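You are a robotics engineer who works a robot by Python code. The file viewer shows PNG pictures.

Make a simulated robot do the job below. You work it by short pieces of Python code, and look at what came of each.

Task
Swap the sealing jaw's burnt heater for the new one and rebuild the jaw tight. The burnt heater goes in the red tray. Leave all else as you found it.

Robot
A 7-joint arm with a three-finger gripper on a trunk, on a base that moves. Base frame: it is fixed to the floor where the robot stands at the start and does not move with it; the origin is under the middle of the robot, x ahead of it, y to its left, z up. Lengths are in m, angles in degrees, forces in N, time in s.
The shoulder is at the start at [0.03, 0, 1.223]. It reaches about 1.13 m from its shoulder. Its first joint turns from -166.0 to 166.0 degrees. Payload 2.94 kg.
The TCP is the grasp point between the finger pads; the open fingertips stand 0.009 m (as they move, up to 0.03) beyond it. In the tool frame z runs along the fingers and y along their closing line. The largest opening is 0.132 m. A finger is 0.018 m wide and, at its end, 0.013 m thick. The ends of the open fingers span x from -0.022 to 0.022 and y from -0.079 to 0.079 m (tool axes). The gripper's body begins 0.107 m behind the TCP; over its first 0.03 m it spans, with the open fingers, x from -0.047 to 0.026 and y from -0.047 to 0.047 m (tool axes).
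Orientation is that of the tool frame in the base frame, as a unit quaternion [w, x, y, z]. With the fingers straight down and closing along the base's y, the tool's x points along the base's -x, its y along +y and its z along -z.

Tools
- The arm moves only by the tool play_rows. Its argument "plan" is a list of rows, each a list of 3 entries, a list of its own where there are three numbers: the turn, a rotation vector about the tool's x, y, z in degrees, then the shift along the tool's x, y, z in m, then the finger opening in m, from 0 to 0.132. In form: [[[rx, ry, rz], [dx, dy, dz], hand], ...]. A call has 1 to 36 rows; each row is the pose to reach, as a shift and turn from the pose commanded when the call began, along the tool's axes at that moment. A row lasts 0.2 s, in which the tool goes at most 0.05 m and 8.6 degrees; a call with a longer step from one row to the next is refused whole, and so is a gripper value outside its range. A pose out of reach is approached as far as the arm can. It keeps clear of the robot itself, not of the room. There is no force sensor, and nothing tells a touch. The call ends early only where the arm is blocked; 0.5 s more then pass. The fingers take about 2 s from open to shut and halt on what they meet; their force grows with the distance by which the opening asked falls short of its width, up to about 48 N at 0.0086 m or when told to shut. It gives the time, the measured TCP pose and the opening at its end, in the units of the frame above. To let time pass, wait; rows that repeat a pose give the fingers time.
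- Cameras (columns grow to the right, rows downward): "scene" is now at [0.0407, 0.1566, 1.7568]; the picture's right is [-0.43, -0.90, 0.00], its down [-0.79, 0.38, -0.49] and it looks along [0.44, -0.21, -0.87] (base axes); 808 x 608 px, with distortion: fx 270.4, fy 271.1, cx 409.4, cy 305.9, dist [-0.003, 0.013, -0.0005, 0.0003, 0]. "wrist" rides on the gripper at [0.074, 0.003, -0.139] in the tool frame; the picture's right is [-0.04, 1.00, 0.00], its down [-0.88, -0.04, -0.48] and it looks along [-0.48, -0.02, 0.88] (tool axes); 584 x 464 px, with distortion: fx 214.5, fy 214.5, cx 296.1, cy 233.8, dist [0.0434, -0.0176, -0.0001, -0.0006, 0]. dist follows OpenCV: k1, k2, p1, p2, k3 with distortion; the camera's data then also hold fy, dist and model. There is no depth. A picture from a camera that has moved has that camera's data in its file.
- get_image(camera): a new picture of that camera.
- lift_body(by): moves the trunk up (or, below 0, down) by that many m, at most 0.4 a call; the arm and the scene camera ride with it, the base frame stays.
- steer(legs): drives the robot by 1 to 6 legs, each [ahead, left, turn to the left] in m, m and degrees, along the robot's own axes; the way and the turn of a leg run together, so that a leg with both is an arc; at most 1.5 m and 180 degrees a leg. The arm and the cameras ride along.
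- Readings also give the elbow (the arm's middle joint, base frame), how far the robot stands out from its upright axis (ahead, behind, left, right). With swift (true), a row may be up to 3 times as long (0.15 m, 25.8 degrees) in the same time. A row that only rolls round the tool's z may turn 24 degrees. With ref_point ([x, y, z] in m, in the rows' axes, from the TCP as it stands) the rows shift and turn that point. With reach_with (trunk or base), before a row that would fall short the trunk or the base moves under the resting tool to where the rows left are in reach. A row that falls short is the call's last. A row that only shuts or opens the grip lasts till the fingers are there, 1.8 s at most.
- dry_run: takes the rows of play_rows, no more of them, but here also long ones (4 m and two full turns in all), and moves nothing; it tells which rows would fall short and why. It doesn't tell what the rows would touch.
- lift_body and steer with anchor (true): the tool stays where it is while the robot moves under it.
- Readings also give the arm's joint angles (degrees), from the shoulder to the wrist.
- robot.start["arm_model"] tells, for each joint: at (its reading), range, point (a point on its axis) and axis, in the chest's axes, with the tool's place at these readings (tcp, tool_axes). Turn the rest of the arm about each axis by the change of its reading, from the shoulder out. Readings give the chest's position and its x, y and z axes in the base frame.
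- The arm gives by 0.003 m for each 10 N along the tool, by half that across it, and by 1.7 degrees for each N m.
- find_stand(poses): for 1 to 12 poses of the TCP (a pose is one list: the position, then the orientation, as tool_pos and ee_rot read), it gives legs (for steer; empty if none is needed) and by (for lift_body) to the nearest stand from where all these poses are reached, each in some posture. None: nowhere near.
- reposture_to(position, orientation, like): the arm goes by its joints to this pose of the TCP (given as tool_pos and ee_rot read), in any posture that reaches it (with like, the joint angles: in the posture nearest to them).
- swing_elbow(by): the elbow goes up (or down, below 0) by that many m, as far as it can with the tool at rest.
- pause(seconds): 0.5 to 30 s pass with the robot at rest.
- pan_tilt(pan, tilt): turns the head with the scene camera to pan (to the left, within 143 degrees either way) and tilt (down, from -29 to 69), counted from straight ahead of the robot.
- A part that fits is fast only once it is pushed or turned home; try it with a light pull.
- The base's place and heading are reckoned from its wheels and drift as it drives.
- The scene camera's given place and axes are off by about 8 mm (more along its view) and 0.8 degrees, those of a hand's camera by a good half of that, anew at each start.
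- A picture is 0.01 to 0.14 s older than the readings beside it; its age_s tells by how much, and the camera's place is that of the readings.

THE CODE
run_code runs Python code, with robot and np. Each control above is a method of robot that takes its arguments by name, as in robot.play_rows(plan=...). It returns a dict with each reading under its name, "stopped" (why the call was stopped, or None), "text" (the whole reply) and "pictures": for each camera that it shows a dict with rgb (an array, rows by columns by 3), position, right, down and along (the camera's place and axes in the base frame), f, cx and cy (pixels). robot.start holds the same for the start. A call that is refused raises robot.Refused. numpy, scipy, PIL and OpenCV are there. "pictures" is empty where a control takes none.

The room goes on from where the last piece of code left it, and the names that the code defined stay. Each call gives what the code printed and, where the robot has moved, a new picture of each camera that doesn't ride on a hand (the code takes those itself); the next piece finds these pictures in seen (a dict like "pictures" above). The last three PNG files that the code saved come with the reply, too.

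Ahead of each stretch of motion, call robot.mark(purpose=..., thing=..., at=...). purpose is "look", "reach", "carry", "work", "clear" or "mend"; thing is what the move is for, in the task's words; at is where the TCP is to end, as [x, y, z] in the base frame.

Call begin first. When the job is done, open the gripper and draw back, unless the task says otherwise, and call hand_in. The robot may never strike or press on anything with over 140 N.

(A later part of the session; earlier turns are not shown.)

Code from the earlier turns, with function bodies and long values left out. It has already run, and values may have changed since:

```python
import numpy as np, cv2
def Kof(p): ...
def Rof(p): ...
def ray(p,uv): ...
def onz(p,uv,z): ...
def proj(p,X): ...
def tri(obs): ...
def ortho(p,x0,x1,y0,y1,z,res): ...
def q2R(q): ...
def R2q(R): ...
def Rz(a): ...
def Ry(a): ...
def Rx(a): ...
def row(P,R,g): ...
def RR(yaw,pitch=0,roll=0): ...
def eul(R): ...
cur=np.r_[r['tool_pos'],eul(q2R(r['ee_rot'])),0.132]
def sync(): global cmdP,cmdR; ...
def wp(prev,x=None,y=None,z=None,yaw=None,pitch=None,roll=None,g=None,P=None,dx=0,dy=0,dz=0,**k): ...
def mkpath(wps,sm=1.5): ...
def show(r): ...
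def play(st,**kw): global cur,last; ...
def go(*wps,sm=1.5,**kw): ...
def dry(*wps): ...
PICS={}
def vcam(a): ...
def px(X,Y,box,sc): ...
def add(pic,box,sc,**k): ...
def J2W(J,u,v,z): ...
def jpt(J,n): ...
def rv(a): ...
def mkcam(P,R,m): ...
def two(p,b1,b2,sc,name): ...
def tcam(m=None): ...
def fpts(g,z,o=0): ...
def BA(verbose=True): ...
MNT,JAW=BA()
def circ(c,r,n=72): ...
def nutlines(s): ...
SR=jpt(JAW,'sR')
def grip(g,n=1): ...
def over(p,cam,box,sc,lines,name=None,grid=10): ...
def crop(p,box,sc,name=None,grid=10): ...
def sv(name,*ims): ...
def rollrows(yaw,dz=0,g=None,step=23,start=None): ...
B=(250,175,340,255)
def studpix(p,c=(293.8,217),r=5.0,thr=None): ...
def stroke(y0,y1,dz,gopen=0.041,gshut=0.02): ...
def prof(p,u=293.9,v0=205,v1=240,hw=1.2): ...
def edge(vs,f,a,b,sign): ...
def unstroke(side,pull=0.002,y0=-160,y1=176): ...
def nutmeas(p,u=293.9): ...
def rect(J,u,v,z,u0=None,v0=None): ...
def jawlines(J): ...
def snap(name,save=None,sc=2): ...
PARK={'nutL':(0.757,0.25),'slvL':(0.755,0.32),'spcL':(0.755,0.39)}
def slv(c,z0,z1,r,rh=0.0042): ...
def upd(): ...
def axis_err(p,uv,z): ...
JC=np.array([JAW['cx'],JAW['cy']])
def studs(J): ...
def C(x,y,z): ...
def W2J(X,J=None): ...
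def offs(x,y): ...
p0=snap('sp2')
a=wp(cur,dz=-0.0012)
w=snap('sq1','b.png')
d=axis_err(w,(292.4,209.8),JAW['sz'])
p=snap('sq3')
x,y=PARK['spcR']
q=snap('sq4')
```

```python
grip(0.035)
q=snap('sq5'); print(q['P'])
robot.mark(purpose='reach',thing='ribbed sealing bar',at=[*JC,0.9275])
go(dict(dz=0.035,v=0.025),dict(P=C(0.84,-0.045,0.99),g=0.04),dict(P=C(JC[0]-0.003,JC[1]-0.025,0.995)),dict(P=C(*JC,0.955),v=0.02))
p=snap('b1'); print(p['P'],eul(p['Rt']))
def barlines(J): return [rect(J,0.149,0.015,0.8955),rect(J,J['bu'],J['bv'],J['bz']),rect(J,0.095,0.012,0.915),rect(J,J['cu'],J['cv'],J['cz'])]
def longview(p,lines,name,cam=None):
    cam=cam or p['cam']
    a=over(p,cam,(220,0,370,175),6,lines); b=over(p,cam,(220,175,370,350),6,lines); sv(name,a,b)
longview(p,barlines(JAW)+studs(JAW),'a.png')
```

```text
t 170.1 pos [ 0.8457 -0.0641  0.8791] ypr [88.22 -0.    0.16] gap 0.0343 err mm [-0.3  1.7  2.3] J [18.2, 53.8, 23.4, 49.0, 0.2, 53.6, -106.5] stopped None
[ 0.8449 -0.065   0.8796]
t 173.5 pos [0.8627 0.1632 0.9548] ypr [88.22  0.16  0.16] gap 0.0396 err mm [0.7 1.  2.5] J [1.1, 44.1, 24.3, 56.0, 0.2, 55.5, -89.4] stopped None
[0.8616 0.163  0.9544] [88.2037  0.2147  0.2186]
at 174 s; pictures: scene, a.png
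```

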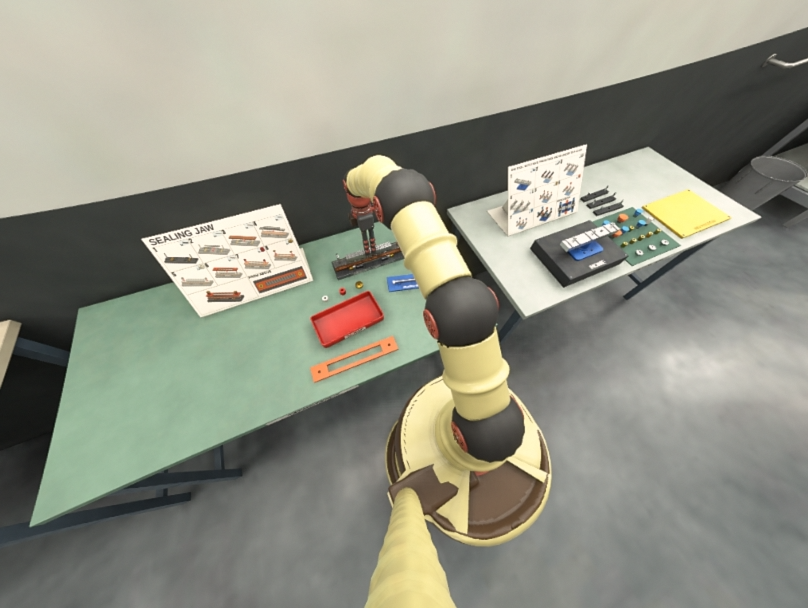

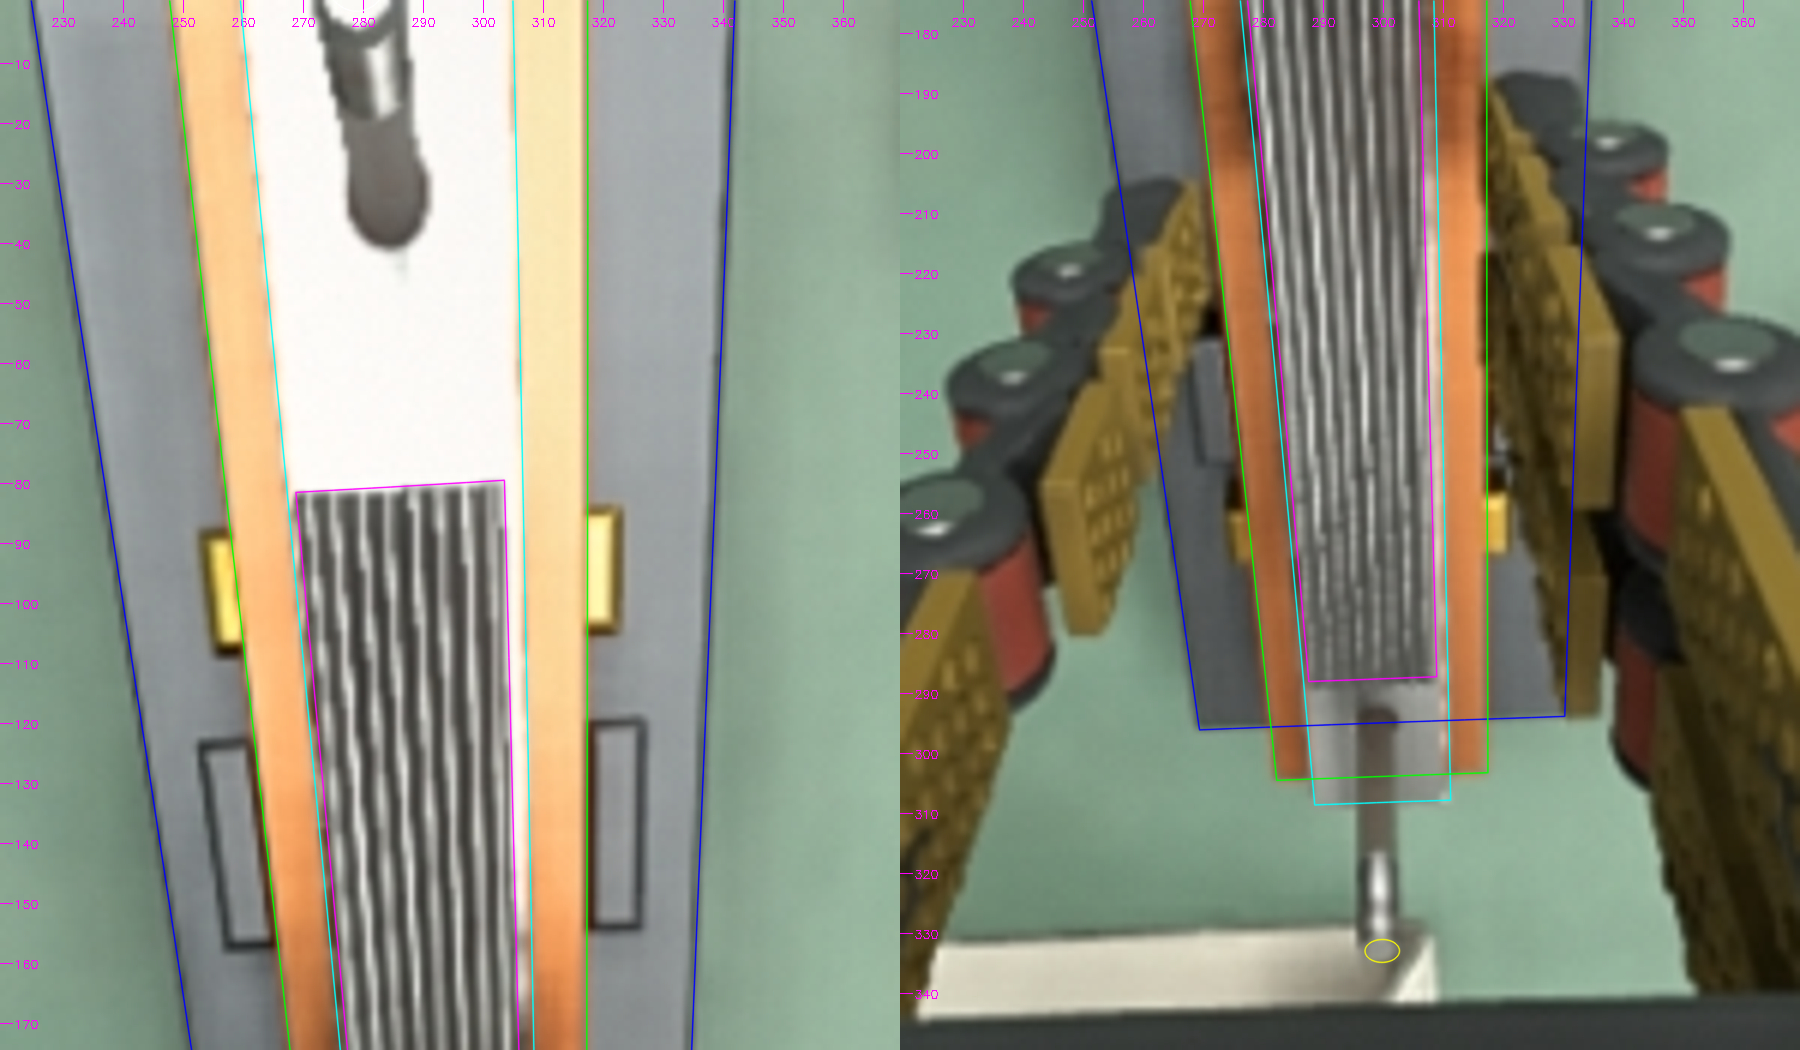

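```python
e=upd()
go(dict(P=list(np.r_[JC,0.9278]-e),g=0.036,v=0.014))
grip(0.012)
p=snap('b2'); print(p['P'],eul(p['Rt']))
robot.mark(purpose='carry',thing='ribbed sealing bar',at=[*PARK['bar'],0.889])
go(dict(dz=0.078,v=0.012))
q=snap('b3'); print(q['P'],eul(q['Rt']))
sv('a.png',crop(p,(200,0,390,350),3,grid=20),crop(q,(200,0,390,350),3,grid=20))
```

```text
t 175.0 pos [0.8623 0.1623 0.9277] ypr [88.22  0.41 -0.07] gap 0.0365 err mm [0.8 0.1 2. ] J [1.1, 45.1, 26.5, 54.5, 0.4, 53.4, -89.5] stopped None
t 176.4 pos [0.8621 0.1626 0.9278] ypr [88.22  0.32  0.01] gap 0.0242 err mm [0.6 0.4 2.1] J [1.0, 45.1, 26.5, 54.5, 0.3, 53.5, -89.4] stopped None
[0.861  0.1629 0.9282] [88.2207  0.268   0.0229]
t 178.5 pos [0.861  0.1641 1.0052] ypr [88.22  0.32  0.01] gap 0.0242 err mm [-0.5  1.9  1.5] J [1.0, 39.6, 24.5, 56.4, 0.3, 59.1, -89.3] stopped None
[0.8604 0.1631 1.0057] [88.2316  0.2898  0.0009]
at 178 s; pictures: scene, a.png
```

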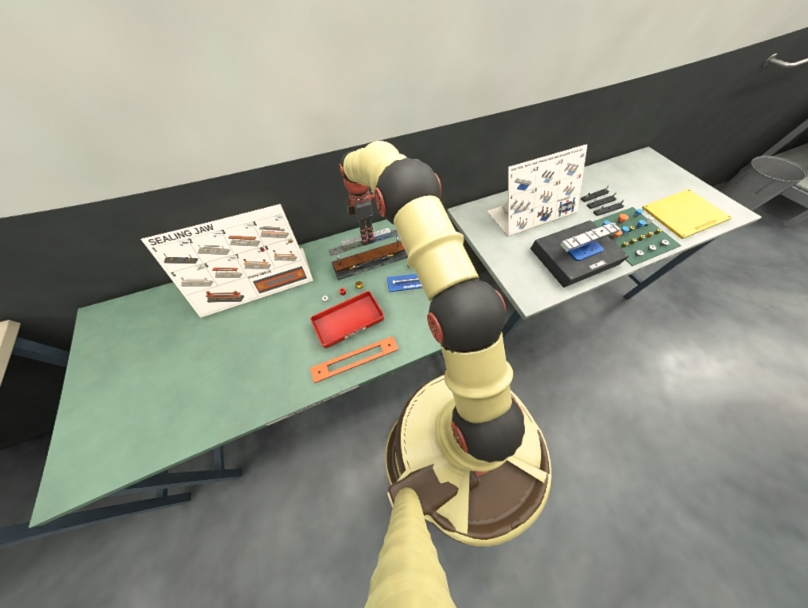

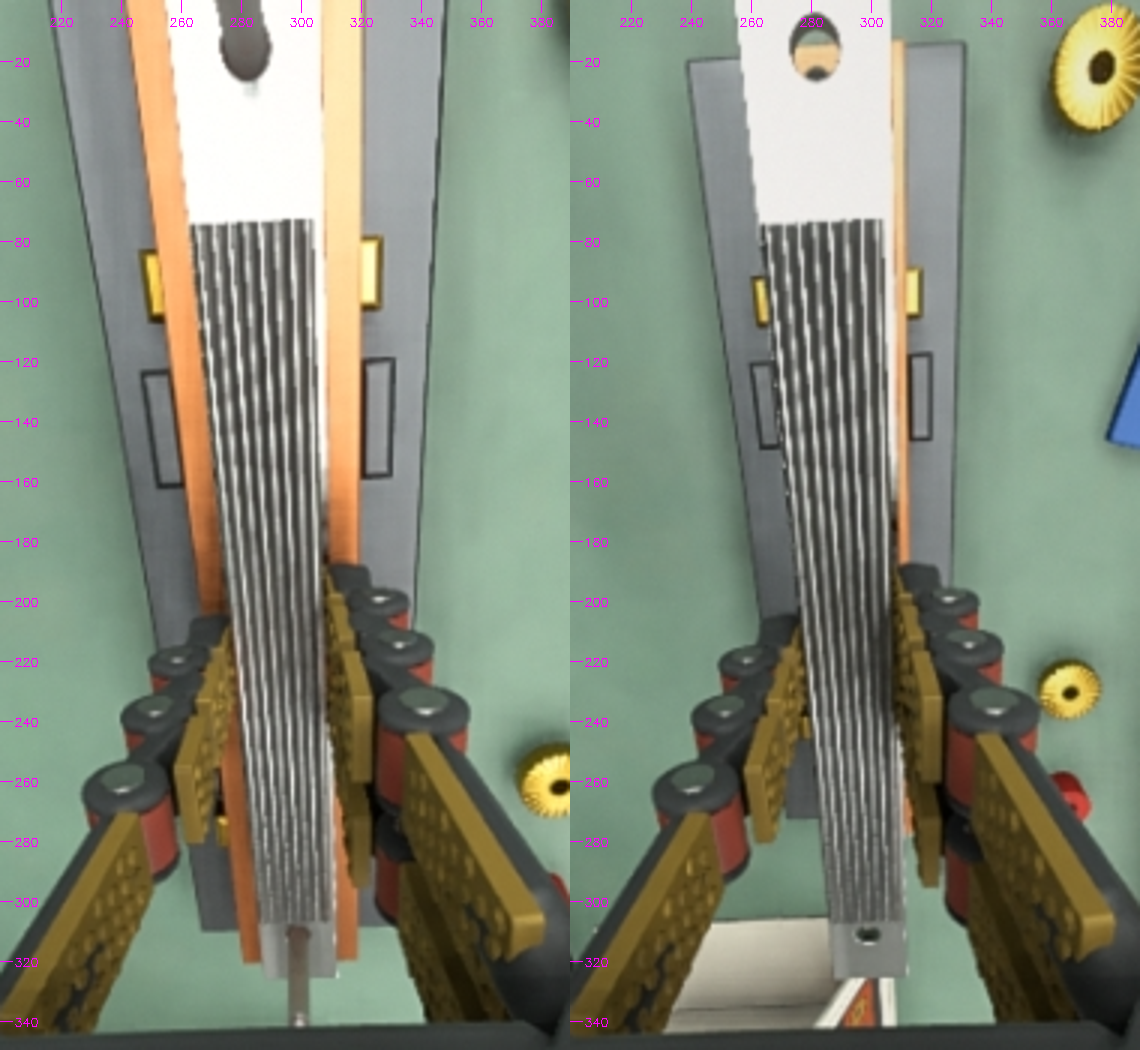

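```python
x,y=PARK['bar']
go(dict(P=C(0.80,0.15,1.008),v=0.035),dict(P=C(x+0.02,y+0.008,0.97)),dict(P=C(x,y,0.91),v=0.03),dict(P=C(x,y,0.8888),v=0.008))
p=snap('b4'); print(p['P'],eul(p['Rt']))
sv('a.png',crop(p,(100,0,490,350),3,grid=20))
```

```text
t 182.7 pos [0.4697 0.0303 0.8892] ypr [88.22  0.32  0.01] gap 0.0242 err mm [0.7 1.1 2. ] J [22.3, 1.8, 52.7, 107.3, 0.9, 18.2, -111.3] stopped None
[0.4692 0.0298 0.8893] [88.1881  0.3079  0.0334]
at 183 s; pictures: scene, a.png
```

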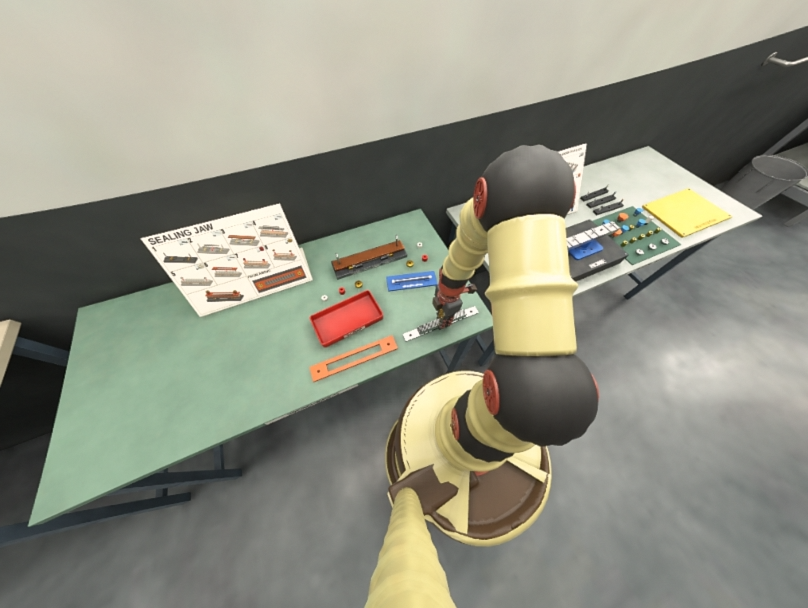

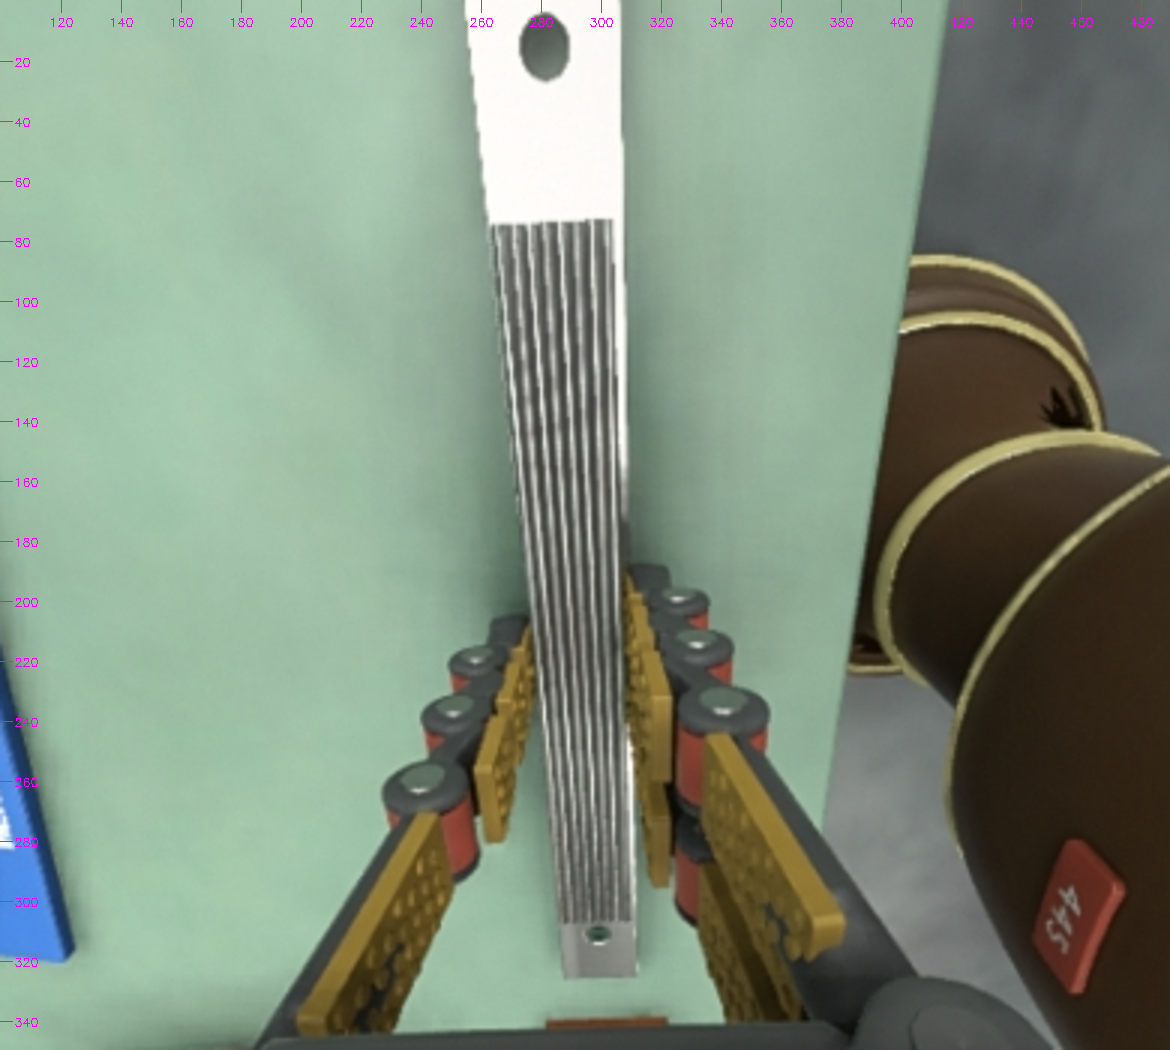

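```python
a=wp(cur,dz=-0.0008); play([a,wp(a,g=0.04)])
q=snap('b5'); print(q['P'])
robot.mark(purpose='reach',thing='copper plate',at=[*JC,0.911])
go(dict(dz=0.04,v=0.025),dict(P=C(0.52,0.05,0.96),g=0.045),dict(P=C(JC[0]-0.03,JC[1]-0.008,0.975),g=0.062),dict(P=C(*JC,0.94),v=0.02))
p=snap('c1'); print(p['P'],eul(p['Rt']))
def platelines(J): return [rect(J,J['cu'],J['cv'],J['cz']),rect(J,J['bu'],J['bv'],J['bz'])]
longview(p,platelines(JAW)+studs(JAW),'a.png')
sv('b.png',crop(PICS['b4'],(200,0,390,350),3,grid=20),crop(q,(200,0,390,350),3,grid=20))
```

```text
t 183.6 pos [0.47   0.0305 0.8888] ypr [88.22  0.32  0.17] gap 0.0395 err mm [1.  1.3 2.4] J [22.3, 2.0, 52.6, 107.0, 0.8, 18.2, -111.2] stopped None
[0.4693 0.03   0.8889]
t 187.5 pos [0.8598 0.1644 0.9399] ypr [88.22  0.16  0.  ] gap 0.0622 err mm [-2.2  2.2  2.6] J [1.0, 43.9, 25.9, 55.4, 0.1, 54.4, -89.2] stopped None
[0.8595 0.1642 0.9401] [88.1653  0.1376  0.0004]
at 188 s; pictures: scene, a.png, b.png
```

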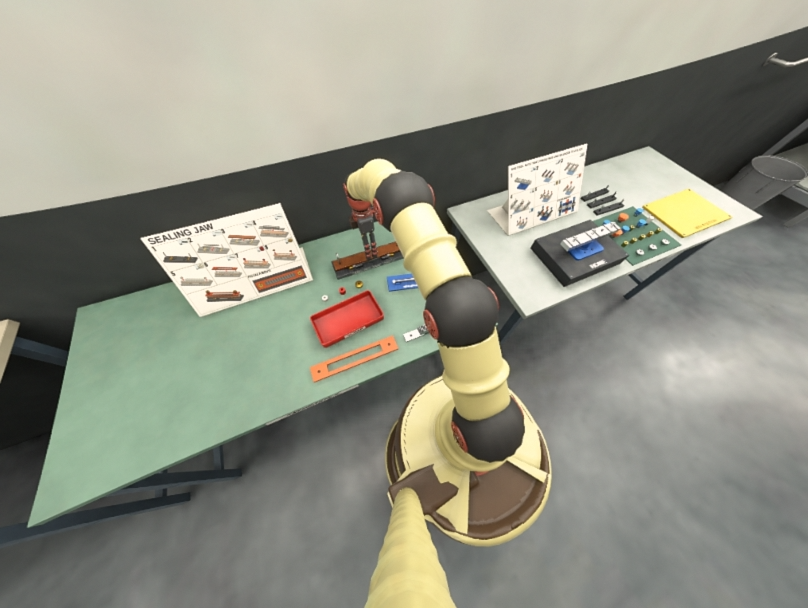

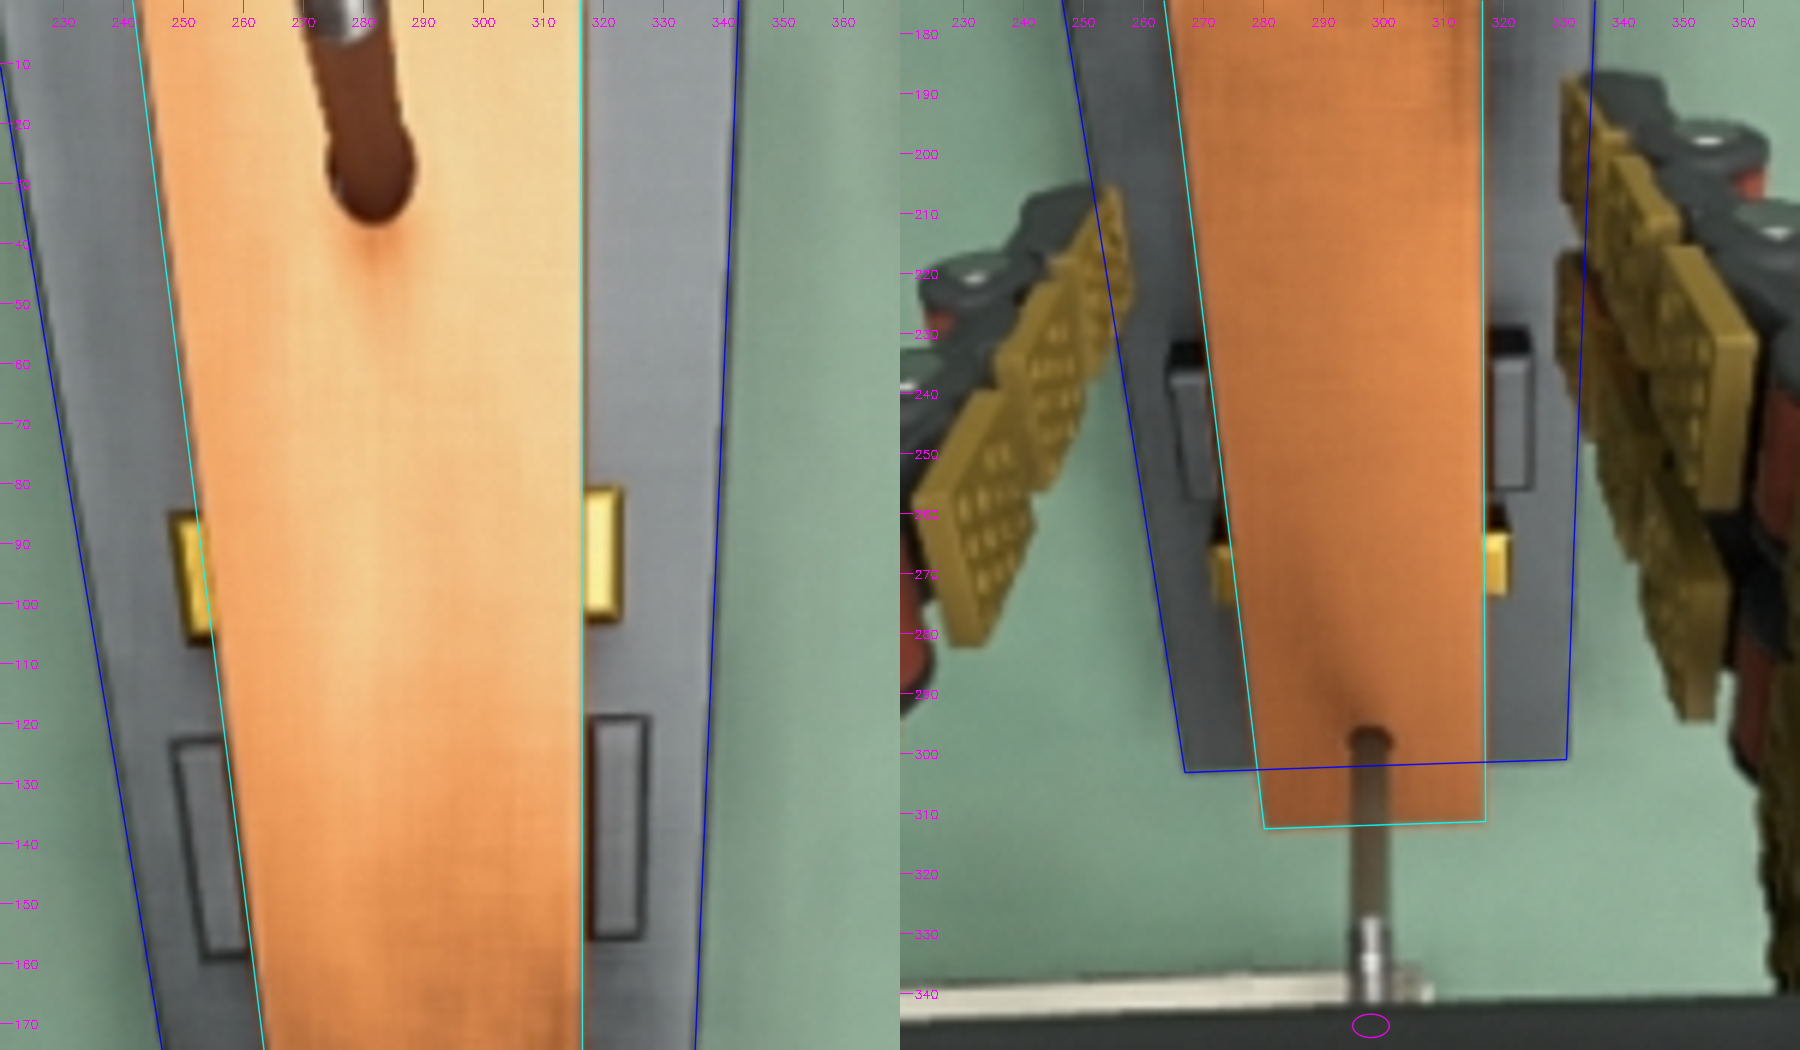

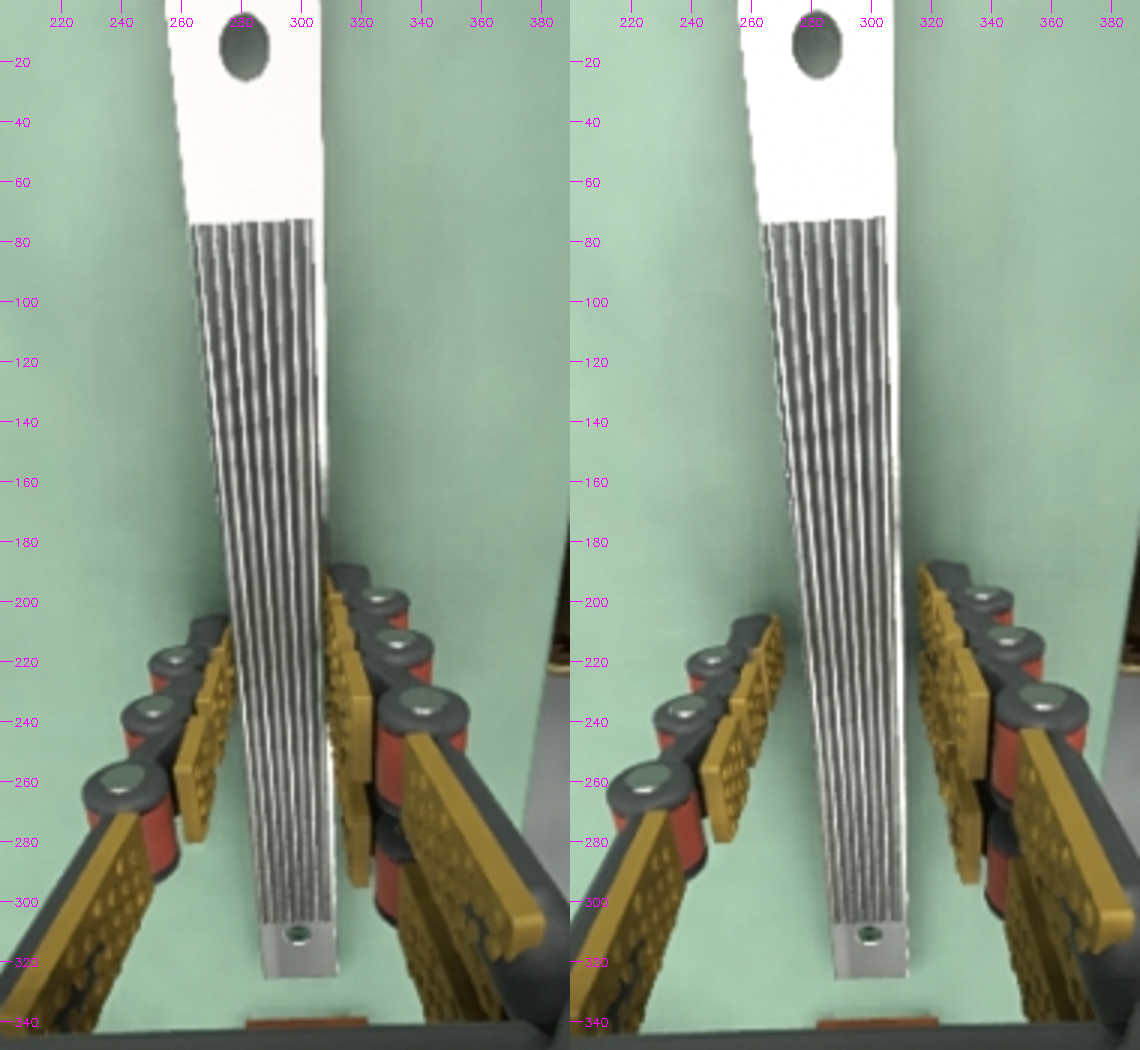

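```python
e=upd()
GP=J2W(JAW,-0.003,0,0.9113)
go(dict(P=list(GP-e),g=0.058,v=0.014))
grip(0.036)
p=snap('c2'); print(p['P'],eul(p['Rt']))
robot.mark(purpose='carry',thing='copper plate',at=[*PARK['plate'],0.88])
go(dict(dz=0.083,v=0.012))
q=snap('c3'); print(q['P'],eul(q['Rt']))
sv('a.png',crop(p,(200,0,390,350),3,grid=20),crop(q,(200,0,390,350),3,grid=20))
```

```text
t 188.9 pos [0.8625 0.1583 0.9103] ypr [88.38 -0.    0.16] gap 0.058 err mm [-0.9  0.3  1.8] J [1.4, 46.7, 26.1, 54.0, 0.0, 52.9, -89.5] stopped None
t 190.0 pos [0.8625 0.1577 0.9097] ypr [88.38 -0.08  0.24] gap 0.048 err mm [-0.9 -0.3  1.2] J [1.4, 46.8, 26.0, 54.0, 0.0, 53.2, -89.5] stopped None
[0.8613 0.1577 0.9097] [88.229  -0.0854  0.29  ]
t 192.1 pos [0.8637 0.1582 0.9928] ypr [88.06 -0.16 -0.  ] gap 0.048 err mm [0.3 0.2 1.3] J [1.3, 40.9, 24.0, 56.0, 0.0, 58.5, -89.4] stopped None
[0.8633 0.1584 0.9934] [88.065  -0.0539  0.0172]
at 192 s; pictures: scene, a.png
```

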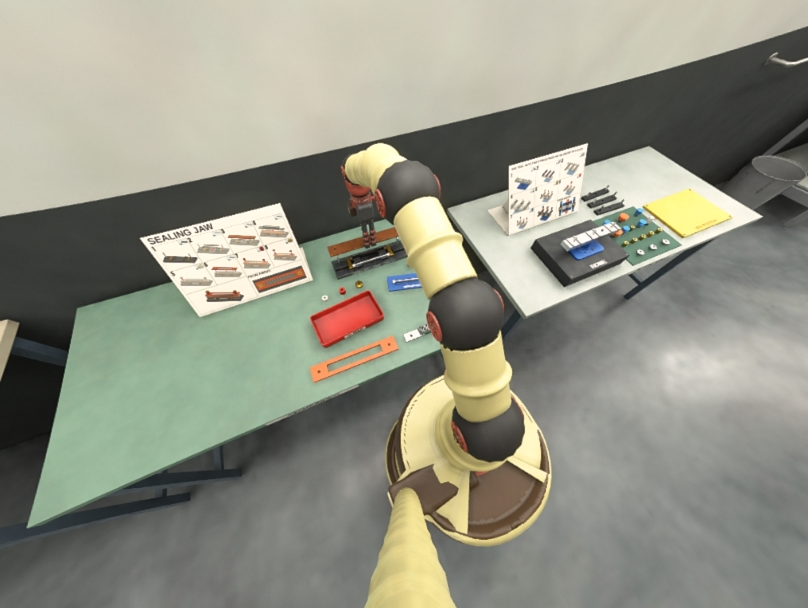

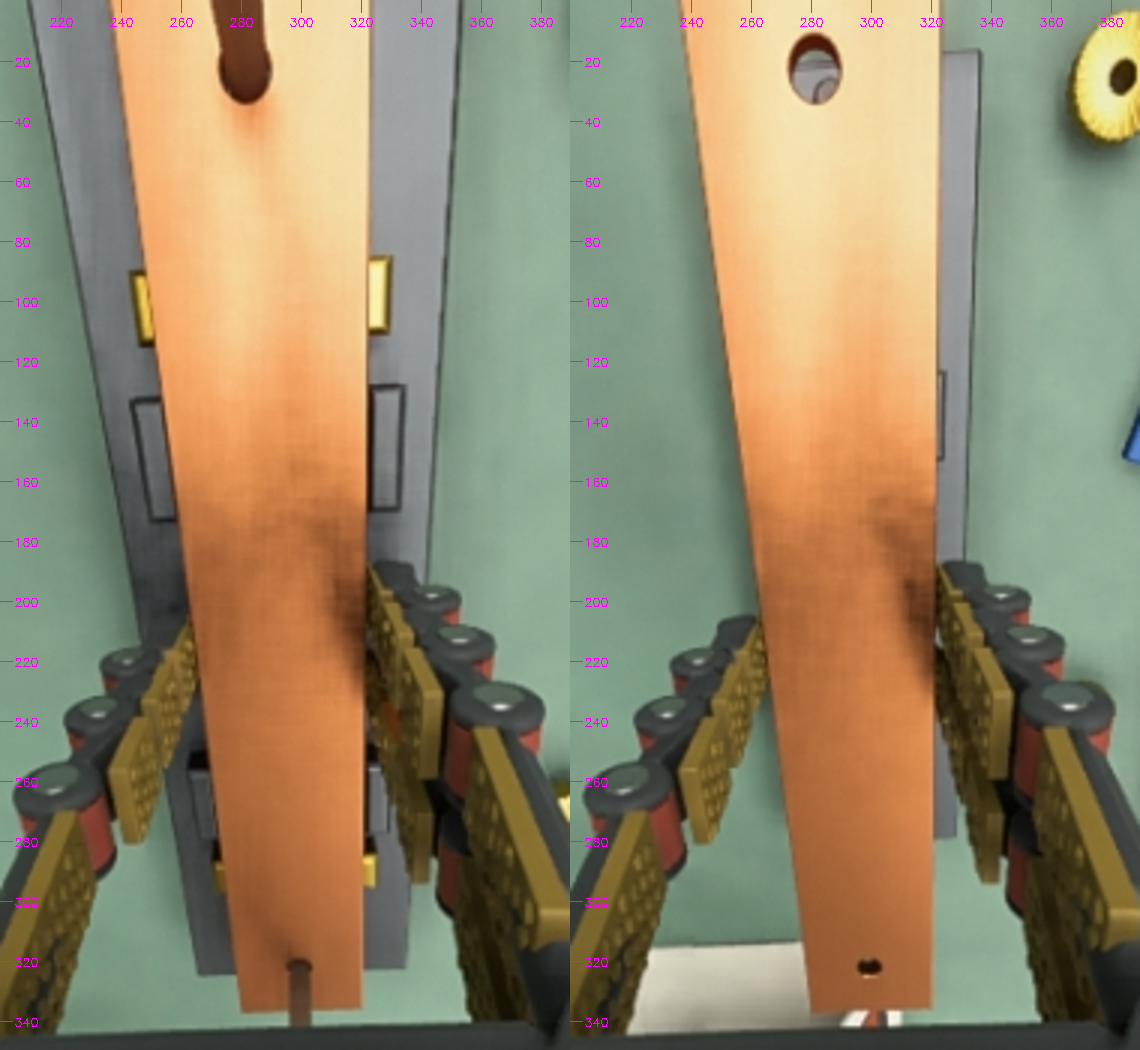

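```python
x,y=PARK['plate']; y-=0.003
go(dict(P=C(0.80,0.14,0.998),v=0.035),dict(P=C(x+0.02,y+0.008,0.96)),dict(P=C(x,y,0.90),v=0.03),dict(P=C(x,y,0.8788),v=0.008))
p=snap('c4'); print(p['P'],eul(p['Rt']))
sv('a.png',crop(p,(0,0,584,350),2.5,grid=20))
```

```text
t 195.3 pos [0.5646 0.0261 0.8802] ypr [88.06 -0.24  0.08] gap 0.048 err mm [-1.4 -0.1  3.2] J [18.4, 12.5, 48.4, 94.7, 0.2, 24.1, -106.7] stopped None
[0.5641 0.0255 0.88  ] [88.0526 -0.1414  0.0126]
at 195 s; pictures: scene, a.png
```

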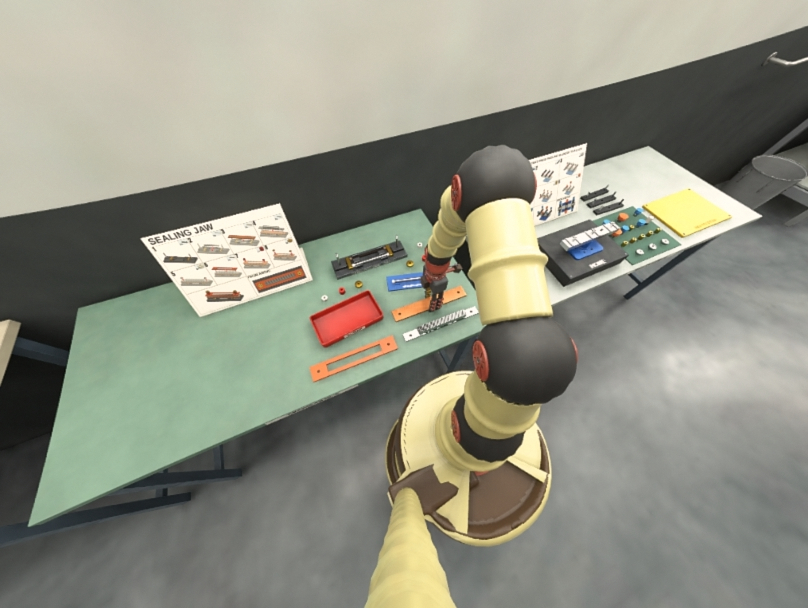

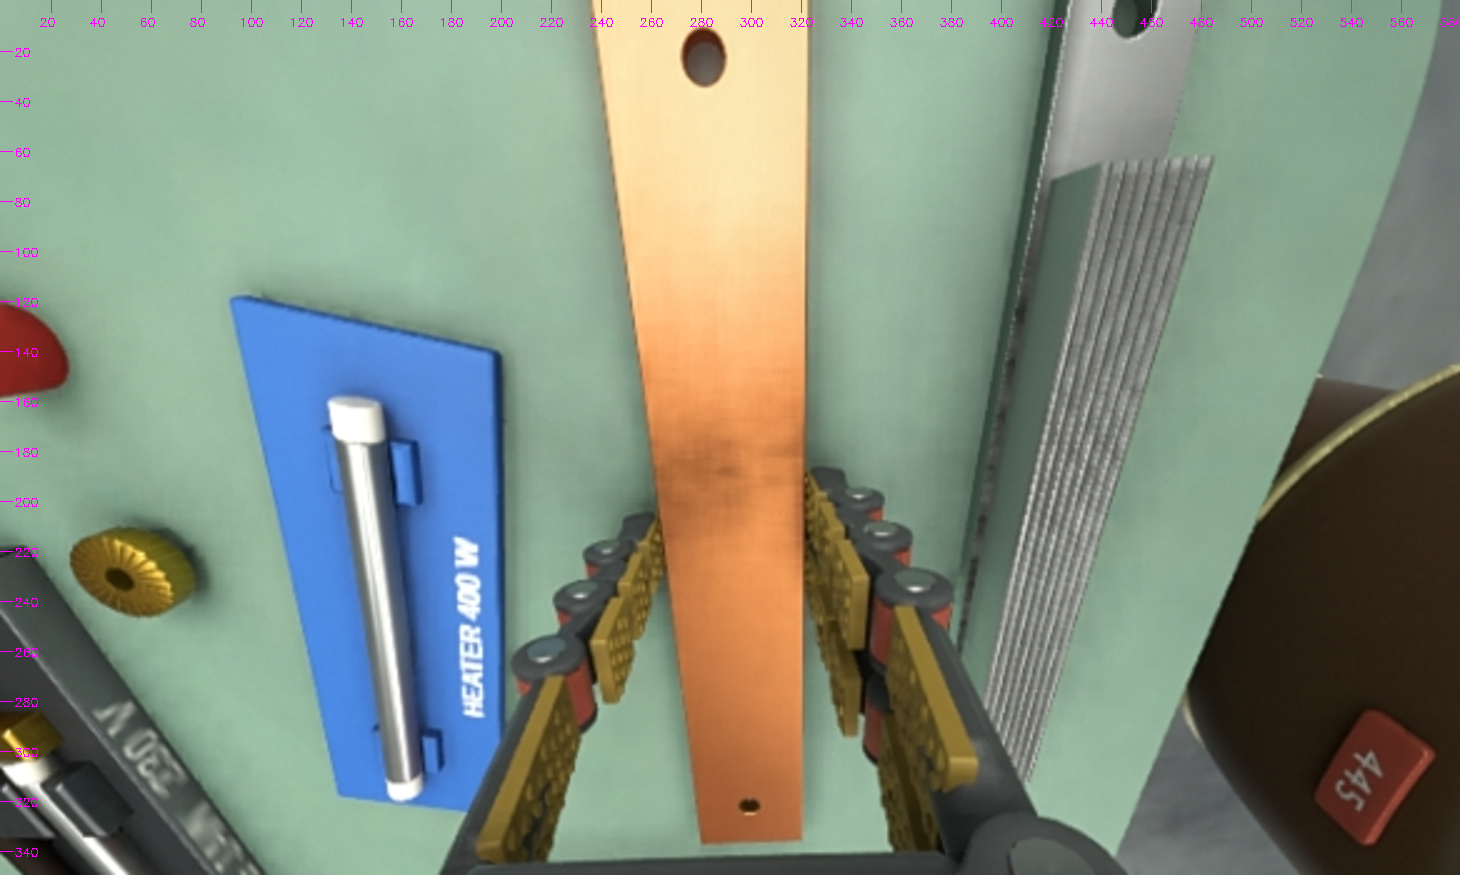

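```python
a=wp(cur,dz=-0.0005); play([a,wp(a,g=0.062)])
q=snap('c5'); print(q['P'])
robot.mark(purpose='reach',thing='burnt heater',at=[JC[0]+0.015,JC[1],0.90])
go(dict(dz=0.035,v=0.025),dict(P=C(0.61,0.05,0.955),g=0.055),dict(P=C(JC[0]-0.025,JC[1]-0.008,0.975),g=0.04),dict(P=C(JC[0]+0.008,JC[1],0.95),v=0.02))
p=snap('h1'); print(p['P'],eul(p['Rt']))
longview(p,[rect(JAW,JAW['bu'],JAW['bv'],JAW['bz'])],'a.png')
sv('b.png',crop(PICS['c4'],(200,0,390,350),3,grid=20),crop(q,(200,0,390,350),3,grid=20))
```

```text
t 196.1 pos [0.5645 0.0253 0.8791] ypr [88.06 -0.24  0.08] gap 0.0624 err mm [-1.5 -0.9  2.6] J [18.4, 12.7, 48.4, 94.6, 0.1, 24.1, -106.5] stopped None
[0.564  0.0251 0.8794]
t 199.0 pos [0.8686 0.1627 0.9492] ypr [88.06 -0.24  0.08] gap 0.0395 err mm [-1.4  0.5  1.9] J [1.0, 44.9, 24.8, 53.7, 0.1, 56.2, -89.0] stopped None
[0.8681 0.1629 0.9487] [88.0606 -0.0655  0.0759]
at 199 s; pictures: scene, a.png, b.png
```

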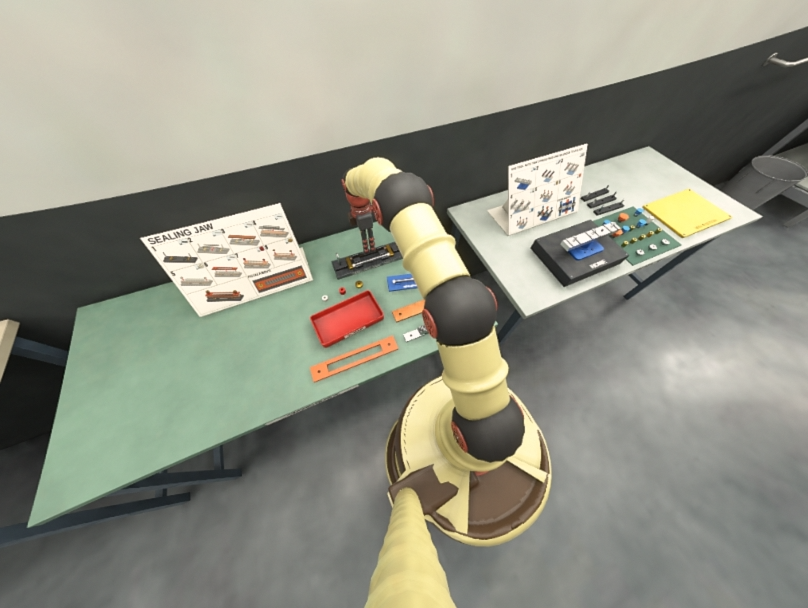

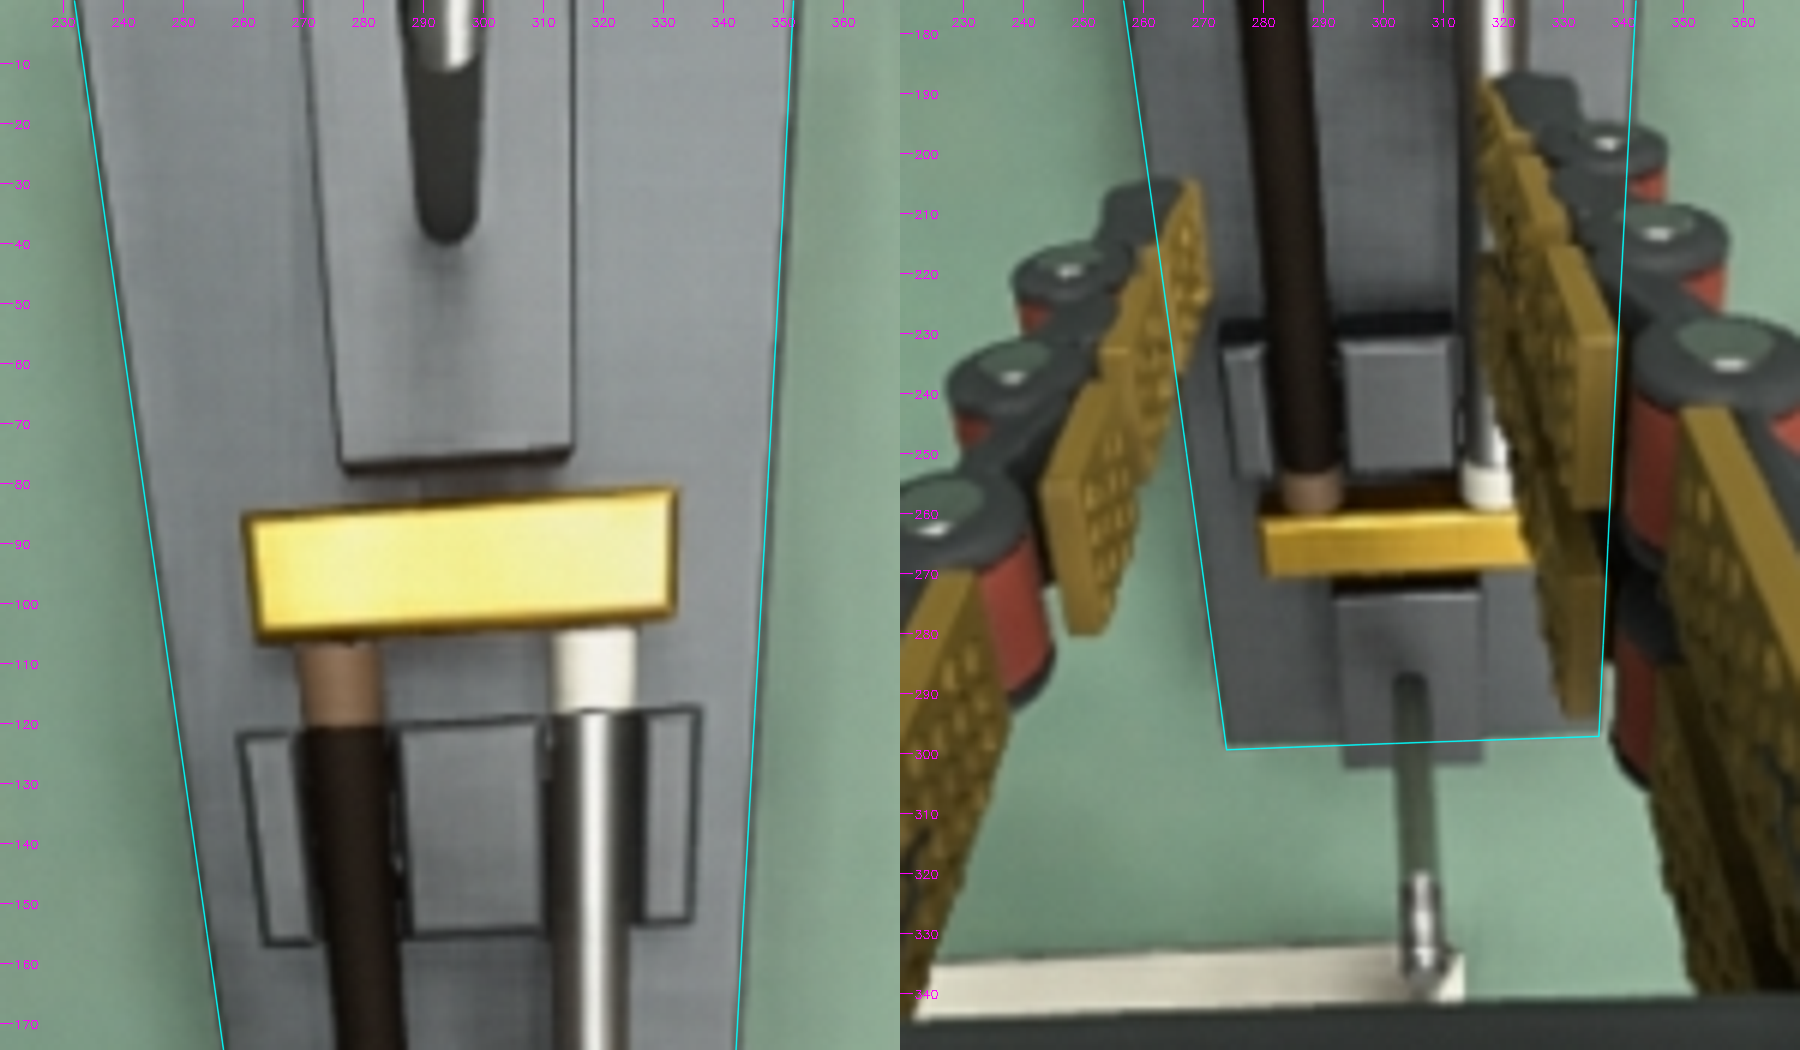

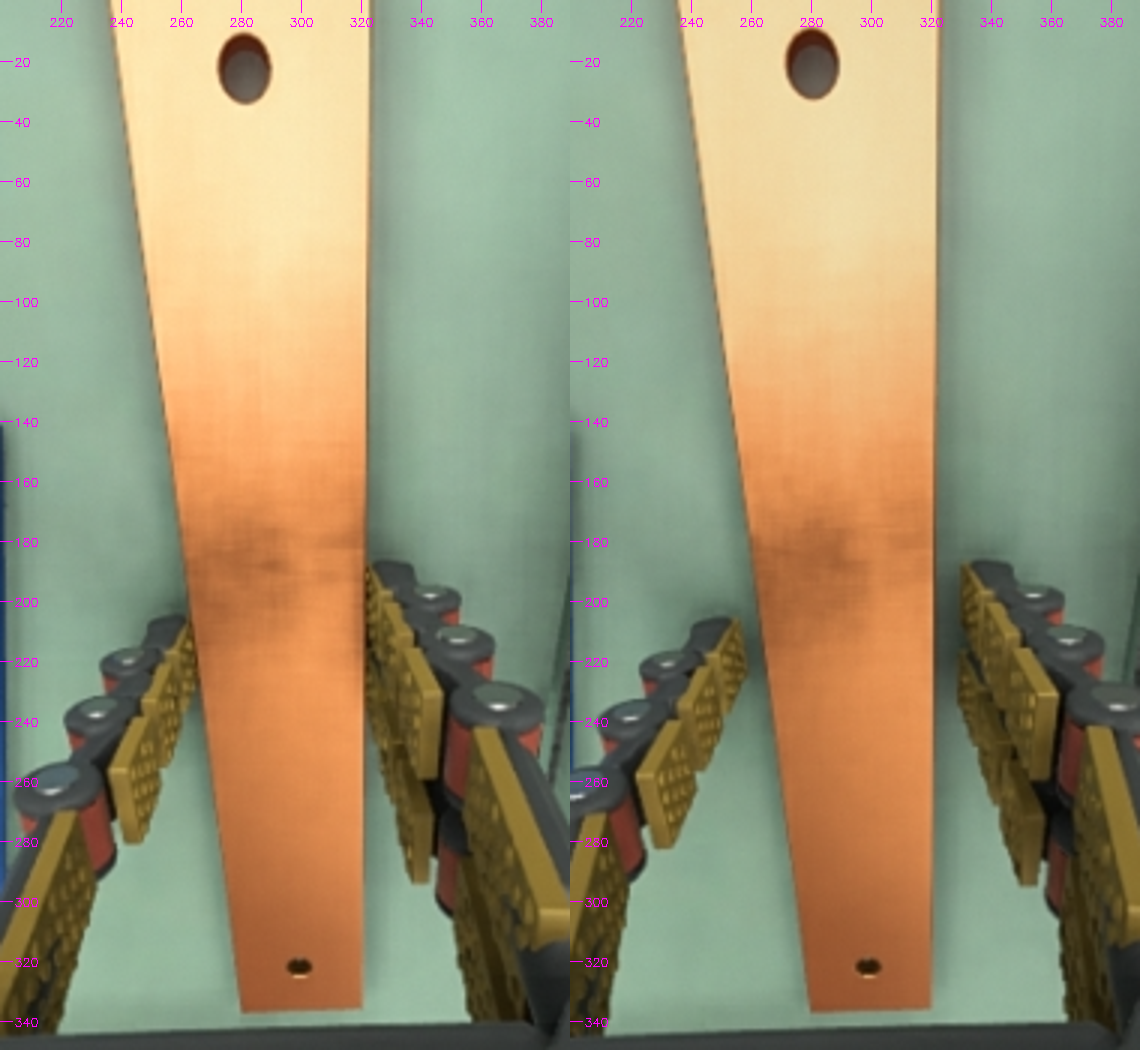

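```python
h=PICS['h1']; j=PICS['j1']; c4=PICS['c4']
crop(h,(250,70,345,165),12,'a.png'); crop(h,(265,220,340,280),14,'b.png')
sv('c.png',crop(j,(190,95,260,125),11),crop(j,(322,92,392,122),11))
```

```text
at 199 s; pictures: a.png, b.png, c.png
```

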